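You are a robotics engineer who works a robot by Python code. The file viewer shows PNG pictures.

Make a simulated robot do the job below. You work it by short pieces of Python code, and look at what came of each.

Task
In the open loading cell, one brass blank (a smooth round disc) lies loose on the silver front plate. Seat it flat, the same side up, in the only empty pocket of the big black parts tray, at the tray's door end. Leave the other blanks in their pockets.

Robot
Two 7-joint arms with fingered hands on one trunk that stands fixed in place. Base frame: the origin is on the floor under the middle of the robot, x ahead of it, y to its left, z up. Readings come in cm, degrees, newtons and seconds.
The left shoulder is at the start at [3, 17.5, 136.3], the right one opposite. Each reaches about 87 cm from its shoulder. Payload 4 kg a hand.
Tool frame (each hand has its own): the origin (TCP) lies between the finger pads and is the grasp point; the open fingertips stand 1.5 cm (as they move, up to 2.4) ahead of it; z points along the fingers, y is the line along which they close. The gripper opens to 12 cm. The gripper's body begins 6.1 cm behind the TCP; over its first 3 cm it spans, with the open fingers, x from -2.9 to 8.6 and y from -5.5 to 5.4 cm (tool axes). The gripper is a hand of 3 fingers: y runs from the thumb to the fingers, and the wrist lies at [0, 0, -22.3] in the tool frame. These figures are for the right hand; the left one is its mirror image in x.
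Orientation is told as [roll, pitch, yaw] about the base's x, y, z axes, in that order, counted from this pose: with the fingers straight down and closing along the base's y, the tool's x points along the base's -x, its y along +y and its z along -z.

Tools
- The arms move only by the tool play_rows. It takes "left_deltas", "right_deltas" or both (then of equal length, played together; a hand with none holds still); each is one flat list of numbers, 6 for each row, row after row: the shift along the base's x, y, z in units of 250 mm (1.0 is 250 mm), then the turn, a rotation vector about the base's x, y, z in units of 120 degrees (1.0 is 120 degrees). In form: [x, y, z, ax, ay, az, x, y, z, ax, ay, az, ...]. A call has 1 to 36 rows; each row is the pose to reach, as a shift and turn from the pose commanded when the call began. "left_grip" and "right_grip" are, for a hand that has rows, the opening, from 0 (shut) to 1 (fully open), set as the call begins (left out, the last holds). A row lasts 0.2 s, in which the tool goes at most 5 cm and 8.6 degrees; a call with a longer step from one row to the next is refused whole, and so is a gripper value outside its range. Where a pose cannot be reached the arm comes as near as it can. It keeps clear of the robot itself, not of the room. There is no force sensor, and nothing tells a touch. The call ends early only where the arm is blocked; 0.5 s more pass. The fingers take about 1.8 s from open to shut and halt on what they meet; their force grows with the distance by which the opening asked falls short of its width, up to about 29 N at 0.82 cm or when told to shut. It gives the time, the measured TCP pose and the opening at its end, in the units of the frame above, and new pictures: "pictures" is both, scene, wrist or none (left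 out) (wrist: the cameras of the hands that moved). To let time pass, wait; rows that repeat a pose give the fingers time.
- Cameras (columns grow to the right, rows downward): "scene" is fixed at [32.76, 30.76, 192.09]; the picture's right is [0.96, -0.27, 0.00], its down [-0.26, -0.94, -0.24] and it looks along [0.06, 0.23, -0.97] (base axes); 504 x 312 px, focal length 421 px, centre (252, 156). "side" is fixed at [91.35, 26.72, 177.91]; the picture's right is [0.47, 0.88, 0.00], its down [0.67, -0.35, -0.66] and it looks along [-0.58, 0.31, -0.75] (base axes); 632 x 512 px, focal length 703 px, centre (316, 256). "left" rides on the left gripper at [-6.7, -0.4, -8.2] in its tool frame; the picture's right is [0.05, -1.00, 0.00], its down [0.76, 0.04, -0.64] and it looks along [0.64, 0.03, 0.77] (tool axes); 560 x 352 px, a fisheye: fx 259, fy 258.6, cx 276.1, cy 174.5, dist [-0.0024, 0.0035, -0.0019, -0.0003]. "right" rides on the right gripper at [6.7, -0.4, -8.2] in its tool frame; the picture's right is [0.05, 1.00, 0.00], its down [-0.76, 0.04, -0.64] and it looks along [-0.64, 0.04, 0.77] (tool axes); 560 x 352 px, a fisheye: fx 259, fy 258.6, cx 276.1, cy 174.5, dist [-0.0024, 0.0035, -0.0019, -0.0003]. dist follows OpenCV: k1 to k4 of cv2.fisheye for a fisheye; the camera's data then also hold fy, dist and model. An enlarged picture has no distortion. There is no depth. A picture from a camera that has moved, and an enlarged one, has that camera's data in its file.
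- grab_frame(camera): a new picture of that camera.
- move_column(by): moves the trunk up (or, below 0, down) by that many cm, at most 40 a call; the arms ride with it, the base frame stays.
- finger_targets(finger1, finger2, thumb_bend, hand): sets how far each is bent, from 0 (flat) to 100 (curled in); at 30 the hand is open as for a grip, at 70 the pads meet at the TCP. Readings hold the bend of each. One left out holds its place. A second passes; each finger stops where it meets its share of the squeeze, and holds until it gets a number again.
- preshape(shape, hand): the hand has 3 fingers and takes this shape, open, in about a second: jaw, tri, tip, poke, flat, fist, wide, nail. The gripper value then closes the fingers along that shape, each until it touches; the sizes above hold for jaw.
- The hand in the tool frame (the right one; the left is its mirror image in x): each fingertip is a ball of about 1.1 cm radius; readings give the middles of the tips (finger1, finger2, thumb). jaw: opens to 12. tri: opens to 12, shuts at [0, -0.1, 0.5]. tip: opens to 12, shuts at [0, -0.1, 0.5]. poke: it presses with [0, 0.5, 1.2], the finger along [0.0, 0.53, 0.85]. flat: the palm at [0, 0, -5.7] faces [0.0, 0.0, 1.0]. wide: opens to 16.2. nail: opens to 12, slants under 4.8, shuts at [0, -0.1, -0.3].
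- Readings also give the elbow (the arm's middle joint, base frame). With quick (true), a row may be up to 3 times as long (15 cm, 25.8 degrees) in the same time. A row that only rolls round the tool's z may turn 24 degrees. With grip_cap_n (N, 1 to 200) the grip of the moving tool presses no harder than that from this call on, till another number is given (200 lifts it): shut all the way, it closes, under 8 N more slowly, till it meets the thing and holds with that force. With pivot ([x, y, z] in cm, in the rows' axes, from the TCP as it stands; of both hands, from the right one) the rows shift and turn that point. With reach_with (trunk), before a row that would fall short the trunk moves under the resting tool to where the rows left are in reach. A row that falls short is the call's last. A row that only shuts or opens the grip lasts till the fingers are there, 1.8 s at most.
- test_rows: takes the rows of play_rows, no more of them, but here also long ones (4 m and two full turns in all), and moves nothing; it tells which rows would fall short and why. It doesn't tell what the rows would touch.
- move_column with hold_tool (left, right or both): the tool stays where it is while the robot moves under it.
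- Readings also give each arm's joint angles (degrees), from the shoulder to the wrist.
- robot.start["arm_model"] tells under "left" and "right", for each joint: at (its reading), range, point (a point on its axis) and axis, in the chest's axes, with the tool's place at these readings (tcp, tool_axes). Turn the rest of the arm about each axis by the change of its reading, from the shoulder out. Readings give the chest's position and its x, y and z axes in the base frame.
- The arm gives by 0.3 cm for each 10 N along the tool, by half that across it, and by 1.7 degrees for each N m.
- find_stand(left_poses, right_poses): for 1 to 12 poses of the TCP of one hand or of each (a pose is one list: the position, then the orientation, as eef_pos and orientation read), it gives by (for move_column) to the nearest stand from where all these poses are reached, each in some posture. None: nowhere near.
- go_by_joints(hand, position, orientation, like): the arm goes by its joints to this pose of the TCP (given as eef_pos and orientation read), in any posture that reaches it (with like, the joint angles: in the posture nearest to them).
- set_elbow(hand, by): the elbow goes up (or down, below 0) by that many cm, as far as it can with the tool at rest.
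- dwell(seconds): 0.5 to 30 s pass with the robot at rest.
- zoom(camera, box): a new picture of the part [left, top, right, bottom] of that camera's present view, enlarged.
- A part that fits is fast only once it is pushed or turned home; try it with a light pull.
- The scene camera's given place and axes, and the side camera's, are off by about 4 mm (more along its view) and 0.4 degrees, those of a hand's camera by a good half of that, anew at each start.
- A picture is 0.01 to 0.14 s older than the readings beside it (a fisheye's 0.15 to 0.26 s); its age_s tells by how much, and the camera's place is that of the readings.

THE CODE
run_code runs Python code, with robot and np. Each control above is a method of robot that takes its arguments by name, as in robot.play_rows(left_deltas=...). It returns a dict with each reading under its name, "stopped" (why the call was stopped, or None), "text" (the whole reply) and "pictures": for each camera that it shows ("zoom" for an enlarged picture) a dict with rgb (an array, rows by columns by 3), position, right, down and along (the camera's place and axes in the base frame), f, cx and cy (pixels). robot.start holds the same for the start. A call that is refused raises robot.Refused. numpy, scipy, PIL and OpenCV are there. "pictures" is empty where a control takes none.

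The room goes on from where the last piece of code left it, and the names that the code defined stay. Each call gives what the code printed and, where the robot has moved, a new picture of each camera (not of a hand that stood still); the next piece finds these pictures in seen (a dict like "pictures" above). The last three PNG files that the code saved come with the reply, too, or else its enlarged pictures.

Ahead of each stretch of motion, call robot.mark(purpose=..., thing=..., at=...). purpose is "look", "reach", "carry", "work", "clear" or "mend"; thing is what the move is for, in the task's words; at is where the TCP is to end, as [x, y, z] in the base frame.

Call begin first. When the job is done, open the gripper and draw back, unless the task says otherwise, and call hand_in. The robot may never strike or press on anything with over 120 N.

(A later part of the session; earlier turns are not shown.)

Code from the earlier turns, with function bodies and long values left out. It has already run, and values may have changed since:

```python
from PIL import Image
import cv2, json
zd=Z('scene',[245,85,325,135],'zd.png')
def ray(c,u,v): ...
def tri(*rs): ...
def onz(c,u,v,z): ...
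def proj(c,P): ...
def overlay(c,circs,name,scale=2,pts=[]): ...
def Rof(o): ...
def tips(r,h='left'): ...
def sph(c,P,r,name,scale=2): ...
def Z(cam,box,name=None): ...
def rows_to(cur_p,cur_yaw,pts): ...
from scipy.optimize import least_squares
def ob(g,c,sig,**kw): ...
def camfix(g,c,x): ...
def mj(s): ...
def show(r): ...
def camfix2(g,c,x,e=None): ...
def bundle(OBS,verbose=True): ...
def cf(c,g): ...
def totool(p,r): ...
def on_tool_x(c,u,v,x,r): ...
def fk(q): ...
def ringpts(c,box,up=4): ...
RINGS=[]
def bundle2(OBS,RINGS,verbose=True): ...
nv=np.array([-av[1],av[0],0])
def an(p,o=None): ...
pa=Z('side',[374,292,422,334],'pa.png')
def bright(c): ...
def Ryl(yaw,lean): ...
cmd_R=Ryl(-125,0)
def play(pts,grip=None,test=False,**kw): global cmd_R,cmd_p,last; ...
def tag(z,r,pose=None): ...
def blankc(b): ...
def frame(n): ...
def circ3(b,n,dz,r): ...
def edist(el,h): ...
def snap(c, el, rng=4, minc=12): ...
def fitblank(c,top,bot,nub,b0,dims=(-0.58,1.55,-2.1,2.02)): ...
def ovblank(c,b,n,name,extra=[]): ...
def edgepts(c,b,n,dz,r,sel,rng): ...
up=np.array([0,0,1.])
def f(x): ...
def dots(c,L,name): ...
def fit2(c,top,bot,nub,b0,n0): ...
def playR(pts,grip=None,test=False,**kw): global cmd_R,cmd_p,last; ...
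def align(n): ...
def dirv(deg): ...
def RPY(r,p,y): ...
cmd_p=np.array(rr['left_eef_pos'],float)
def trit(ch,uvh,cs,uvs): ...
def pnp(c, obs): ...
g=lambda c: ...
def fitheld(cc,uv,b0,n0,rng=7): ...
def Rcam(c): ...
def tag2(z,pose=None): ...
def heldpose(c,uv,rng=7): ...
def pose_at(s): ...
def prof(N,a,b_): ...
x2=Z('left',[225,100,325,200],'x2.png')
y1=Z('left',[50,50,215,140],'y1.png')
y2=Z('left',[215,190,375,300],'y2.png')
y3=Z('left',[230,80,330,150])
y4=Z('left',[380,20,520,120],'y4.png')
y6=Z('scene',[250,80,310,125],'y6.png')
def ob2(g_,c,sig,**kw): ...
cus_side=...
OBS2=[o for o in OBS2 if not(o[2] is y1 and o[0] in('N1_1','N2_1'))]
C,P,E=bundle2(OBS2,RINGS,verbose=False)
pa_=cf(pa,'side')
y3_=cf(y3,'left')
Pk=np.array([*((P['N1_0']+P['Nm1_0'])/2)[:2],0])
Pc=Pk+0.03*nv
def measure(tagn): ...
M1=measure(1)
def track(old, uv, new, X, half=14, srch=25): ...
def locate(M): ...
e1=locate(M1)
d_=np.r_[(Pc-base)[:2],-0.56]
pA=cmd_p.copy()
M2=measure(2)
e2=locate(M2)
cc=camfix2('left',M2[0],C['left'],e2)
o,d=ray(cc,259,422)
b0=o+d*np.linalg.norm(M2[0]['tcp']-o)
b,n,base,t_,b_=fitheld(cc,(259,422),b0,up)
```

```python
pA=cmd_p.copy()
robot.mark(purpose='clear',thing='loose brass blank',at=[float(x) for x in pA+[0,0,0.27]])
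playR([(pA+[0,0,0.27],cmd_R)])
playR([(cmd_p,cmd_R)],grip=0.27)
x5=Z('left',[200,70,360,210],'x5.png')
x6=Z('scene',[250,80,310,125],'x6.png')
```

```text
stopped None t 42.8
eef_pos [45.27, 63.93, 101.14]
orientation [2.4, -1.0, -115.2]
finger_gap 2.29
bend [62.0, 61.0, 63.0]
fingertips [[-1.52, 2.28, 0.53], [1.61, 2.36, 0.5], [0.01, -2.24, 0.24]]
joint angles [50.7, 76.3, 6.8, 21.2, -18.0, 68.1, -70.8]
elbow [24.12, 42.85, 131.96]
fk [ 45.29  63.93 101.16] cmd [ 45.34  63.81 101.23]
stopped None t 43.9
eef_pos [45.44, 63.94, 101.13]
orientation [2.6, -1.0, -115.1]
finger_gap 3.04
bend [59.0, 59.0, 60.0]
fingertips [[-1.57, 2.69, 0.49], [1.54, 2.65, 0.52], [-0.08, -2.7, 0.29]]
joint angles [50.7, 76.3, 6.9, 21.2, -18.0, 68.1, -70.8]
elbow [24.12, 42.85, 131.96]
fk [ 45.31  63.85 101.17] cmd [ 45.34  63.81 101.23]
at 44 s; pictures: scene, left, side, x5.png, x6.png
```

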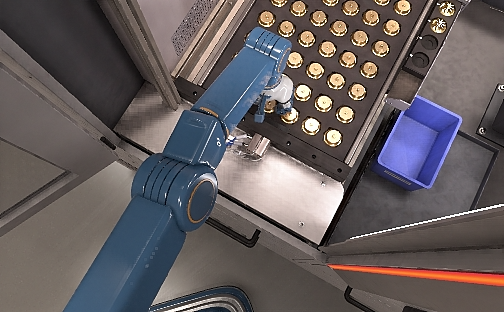

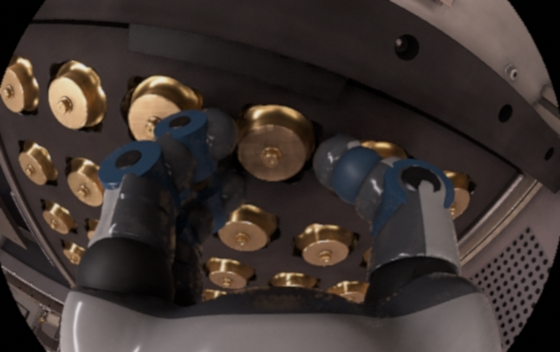

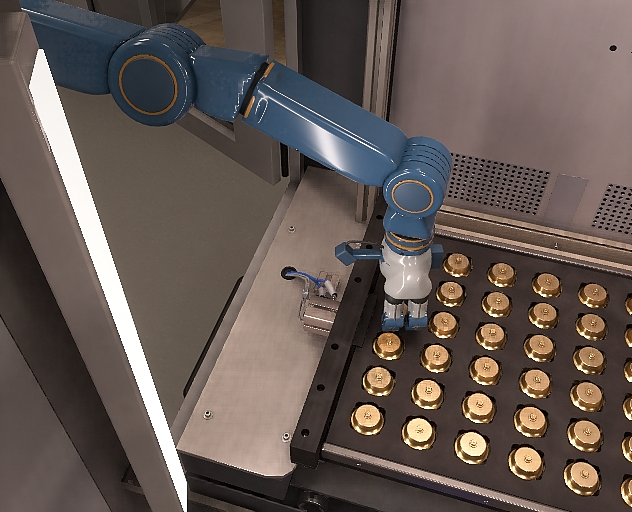

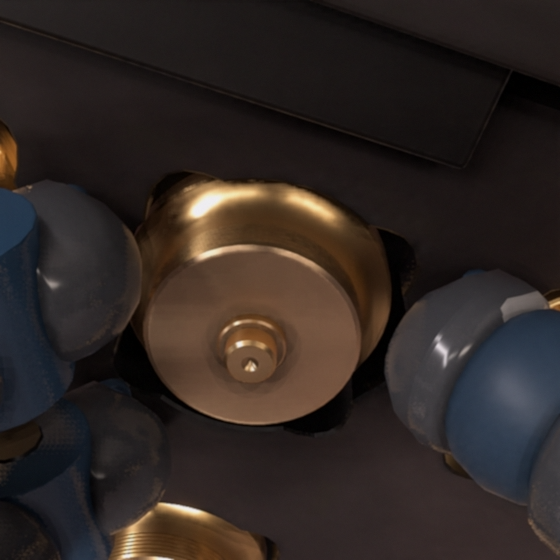

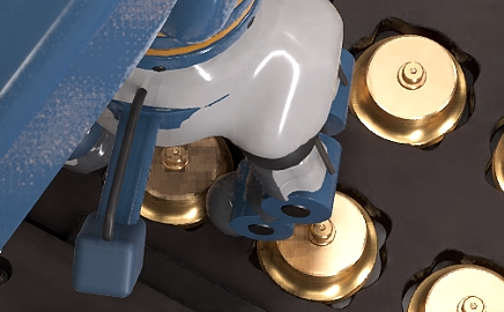

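```python
pA=cmd_p.copy();End=np.array([36.5,50.0,118.0])
robot.mark(purpose='clear',thing='loose brass blank',at=[float(x) for x in End])
playR([(pA+[0,0,z],cmd_R) for z in (0.4,1.3,2.7,4.2)])
c0=cmd_p.copy();c1=c0+[0,0,5];c2=End+[2.5,4,-1];c3=End
pts=[]
for i in range(1,13):
    s=mj(i/12)*0.75+0.25*(1-(1-i/12)**2)
    pts.append(((1-s)**3*c0+3*(1-s)**2*s*c1+3*(1-s)*s*s*c2+s**3*c3,cmd_R))
playR(pts,grip=1.0)
f1=Z('side',[355,255,455,365],'f1.png')
f2=Z('scene',[225,60,345,150],'f2.png')
f3=Z('side',[370,285,426,335],'f3.png')
```

```text
stopped None t 45.1
eef_pos [45.35, 63.74, 105.41]
orientation [2.7, -1.0, -115.2]
finger_gap 3.14
bend [59.0, 59.0, 60.0]
fingertips [[-1.57, 2.69, 0.49], [1.54, 2.65, 0.52], [0.06, -2.77, 0.35]]
joint angles [50.4, 67.2, 6.5, 32.7, -17.9, 66.0, -68.9]
elbow [23.71, 43.77, 137.05]
fk [ 45.26  63.82 105.36] cmd [ 45.34  63.81 105.43]
stopped None t 47.8
eef_pos [36.43, 50.08, 117.73]
orientation [2.6, -1.0, -115.0]
finger_gap 11.85
bend [30.0, 30.0, 31.0]
fingertips [[-1.46, 6.98, 0.53], [1.47, 7.07, 0.49], [0.02, -7.16, 0.32]]
joint angles [47.5, 24.1, 6.4, 99.6, -21.1, 44.5, -53.9]
elbow [14.51, 39.03, 159.09]
fk [ 36.37  50.06 117.83] cmd [ 36.5  50.  118. ]
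at 48 s; pictures: scene, left, side, f1.png, f2.png, f3.png
```

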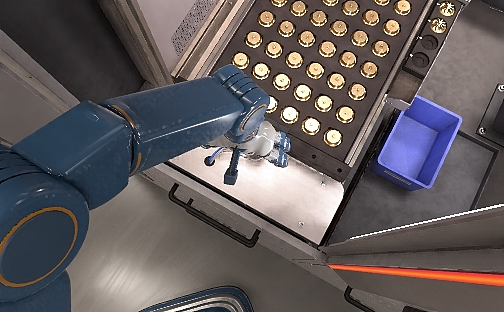

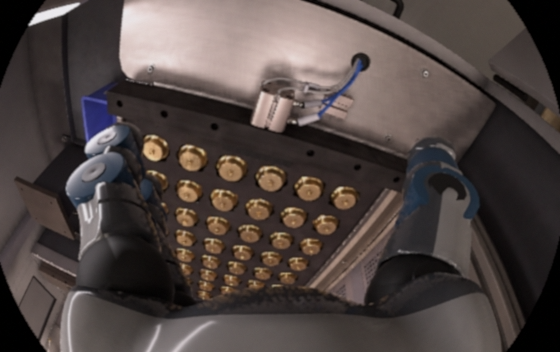

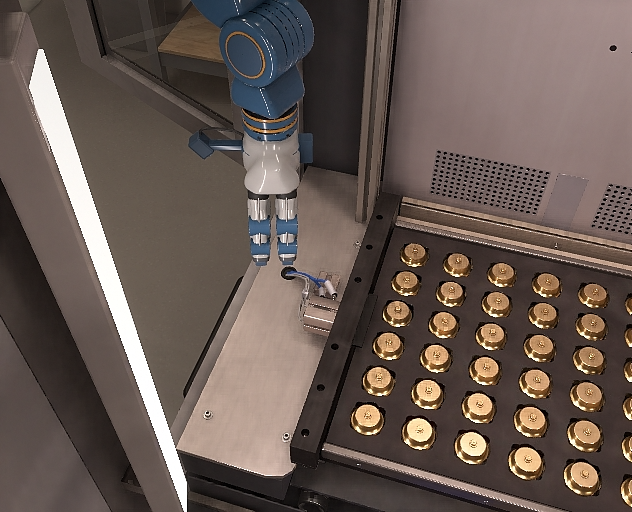

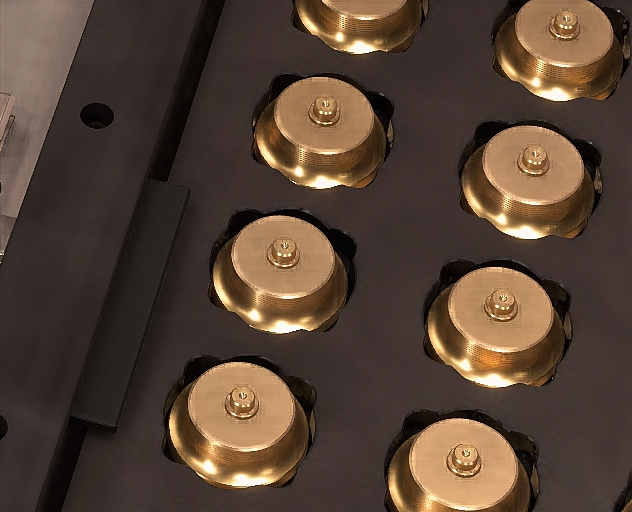

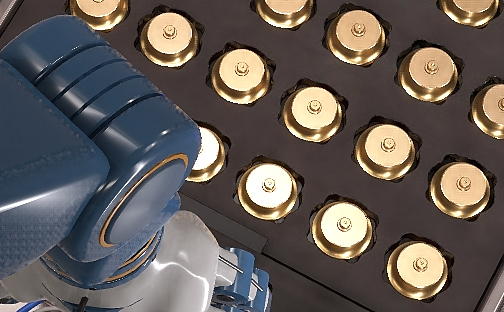

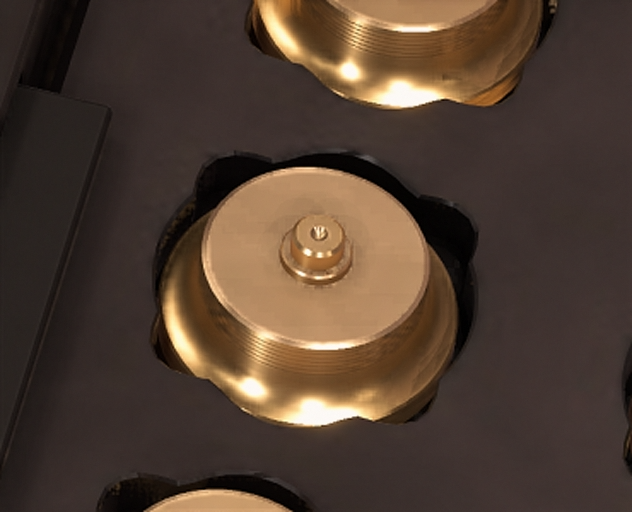

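```python
f4=tag2(Z('left',[210,140,330,225],'f4.png'))
c4=camfix('left',f4,C['left']);f1_=cf(f1,'side')
def nubpix(c,X,half=9):
    return proj(c,X)[0]
for k,uv in [('N1_0',(243,396)),('Nm1_0',(325,104)),('N0_1',(502,298)),('Nm1_1',(535,153))]:
    print(k,'moved by',(onz(f1_,*uv,P[k][2])-P[k]).round(2))
new=onz(cf(f3,'side'),319,233,100.45);print('new nub rel pocket if seated',an(new,Pc))
overlay(cf(f3,'side'),blankc(new)[:1]+blankc(new)[3:],'o1.png')
overlay(c4,sum([blankc(x)[:1]+blankc(x)[3:] for x in (new,P['N1_0'],P['Nm1_0'])],[]),'o2.png')
```

```text
N1_0 moved by [ 0.01 -0.    0.  ]
Nm1_0 moved by [-0.01 -0.01  0.  ]
N0_1 moved by [-0.   -0.07  0.  ]
Nm1_1 moved by [-0.01 -0.01  0.  ]
new nub rel pocket if seated [  0.05  -0.05 100.45]
at 48 s; pictures: f4.png, o1.png, o2.png
```

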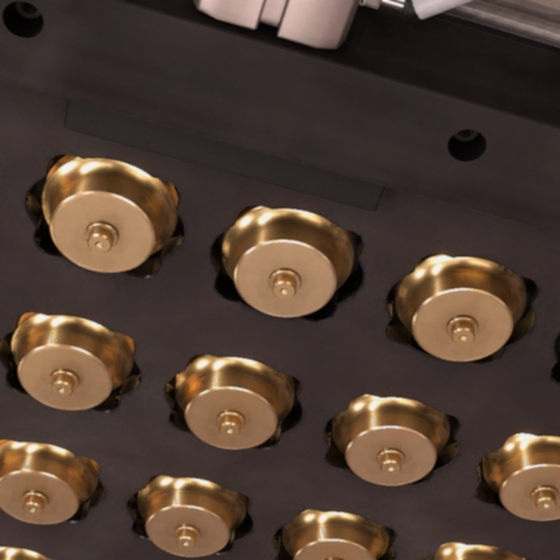

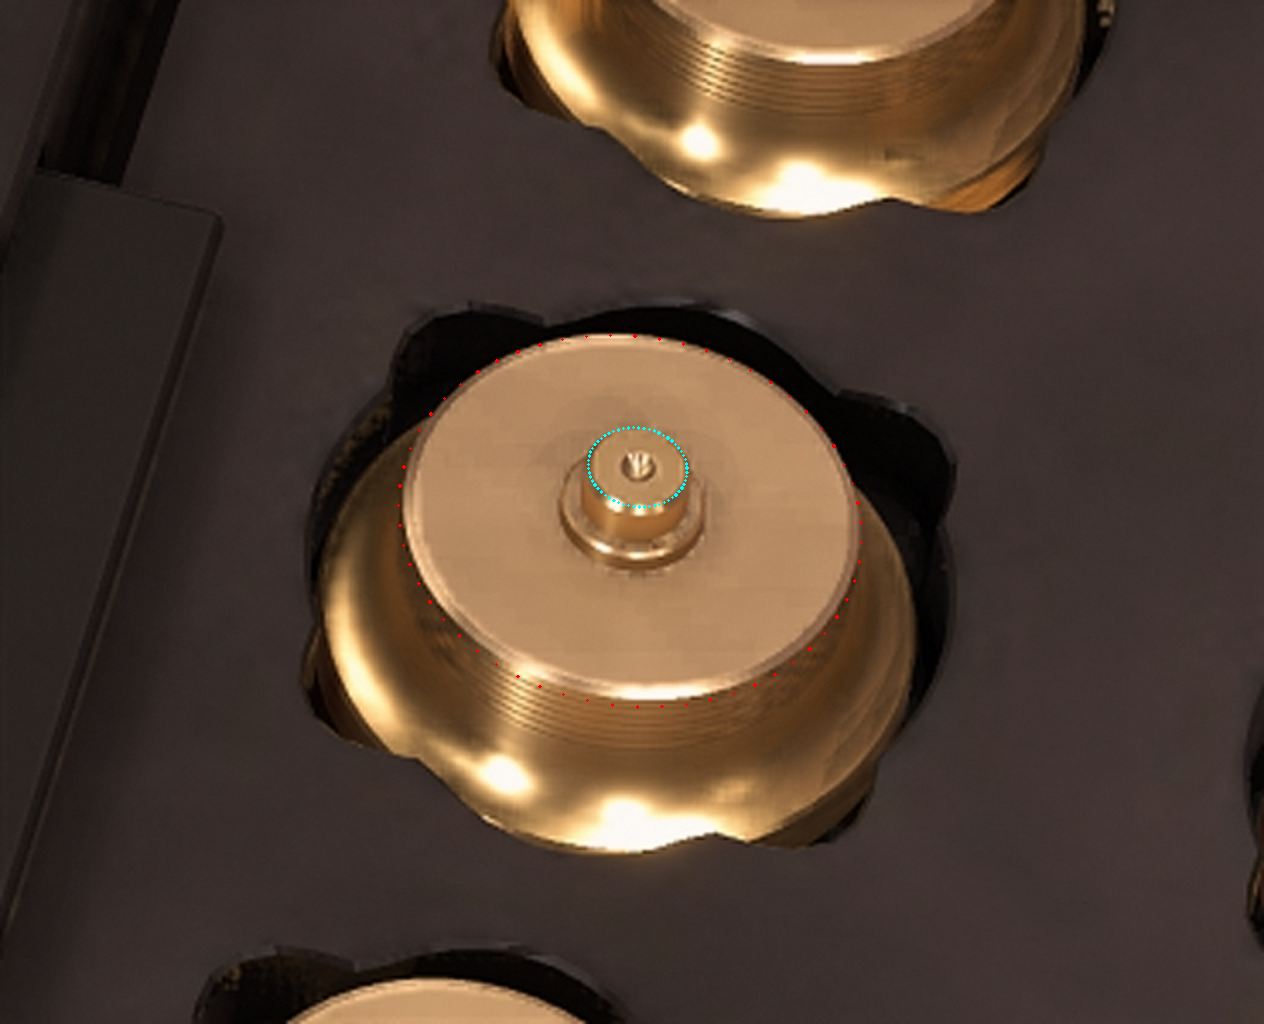

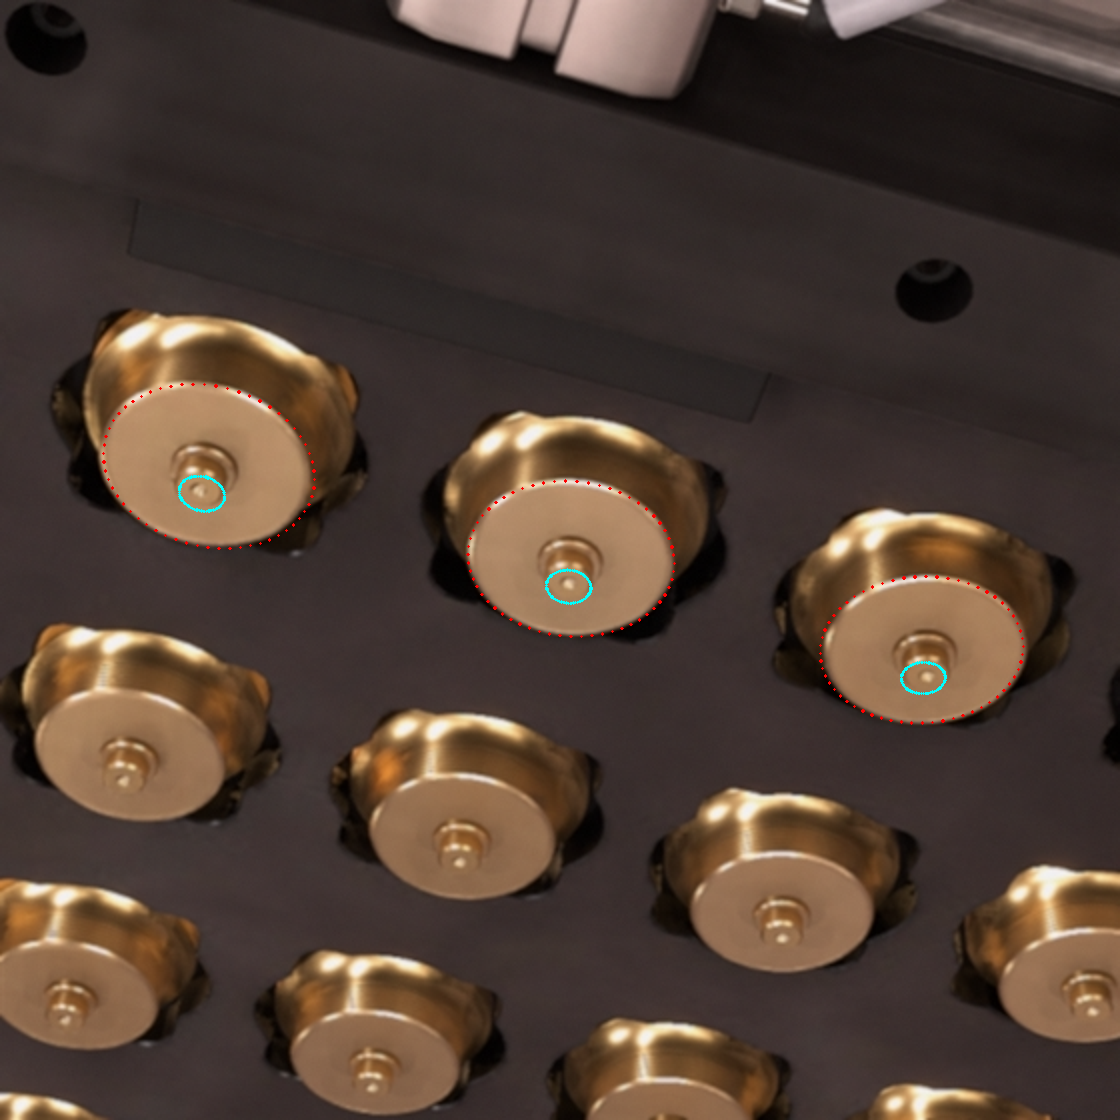

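Request:
hand_in()

```text
Handed in.
```

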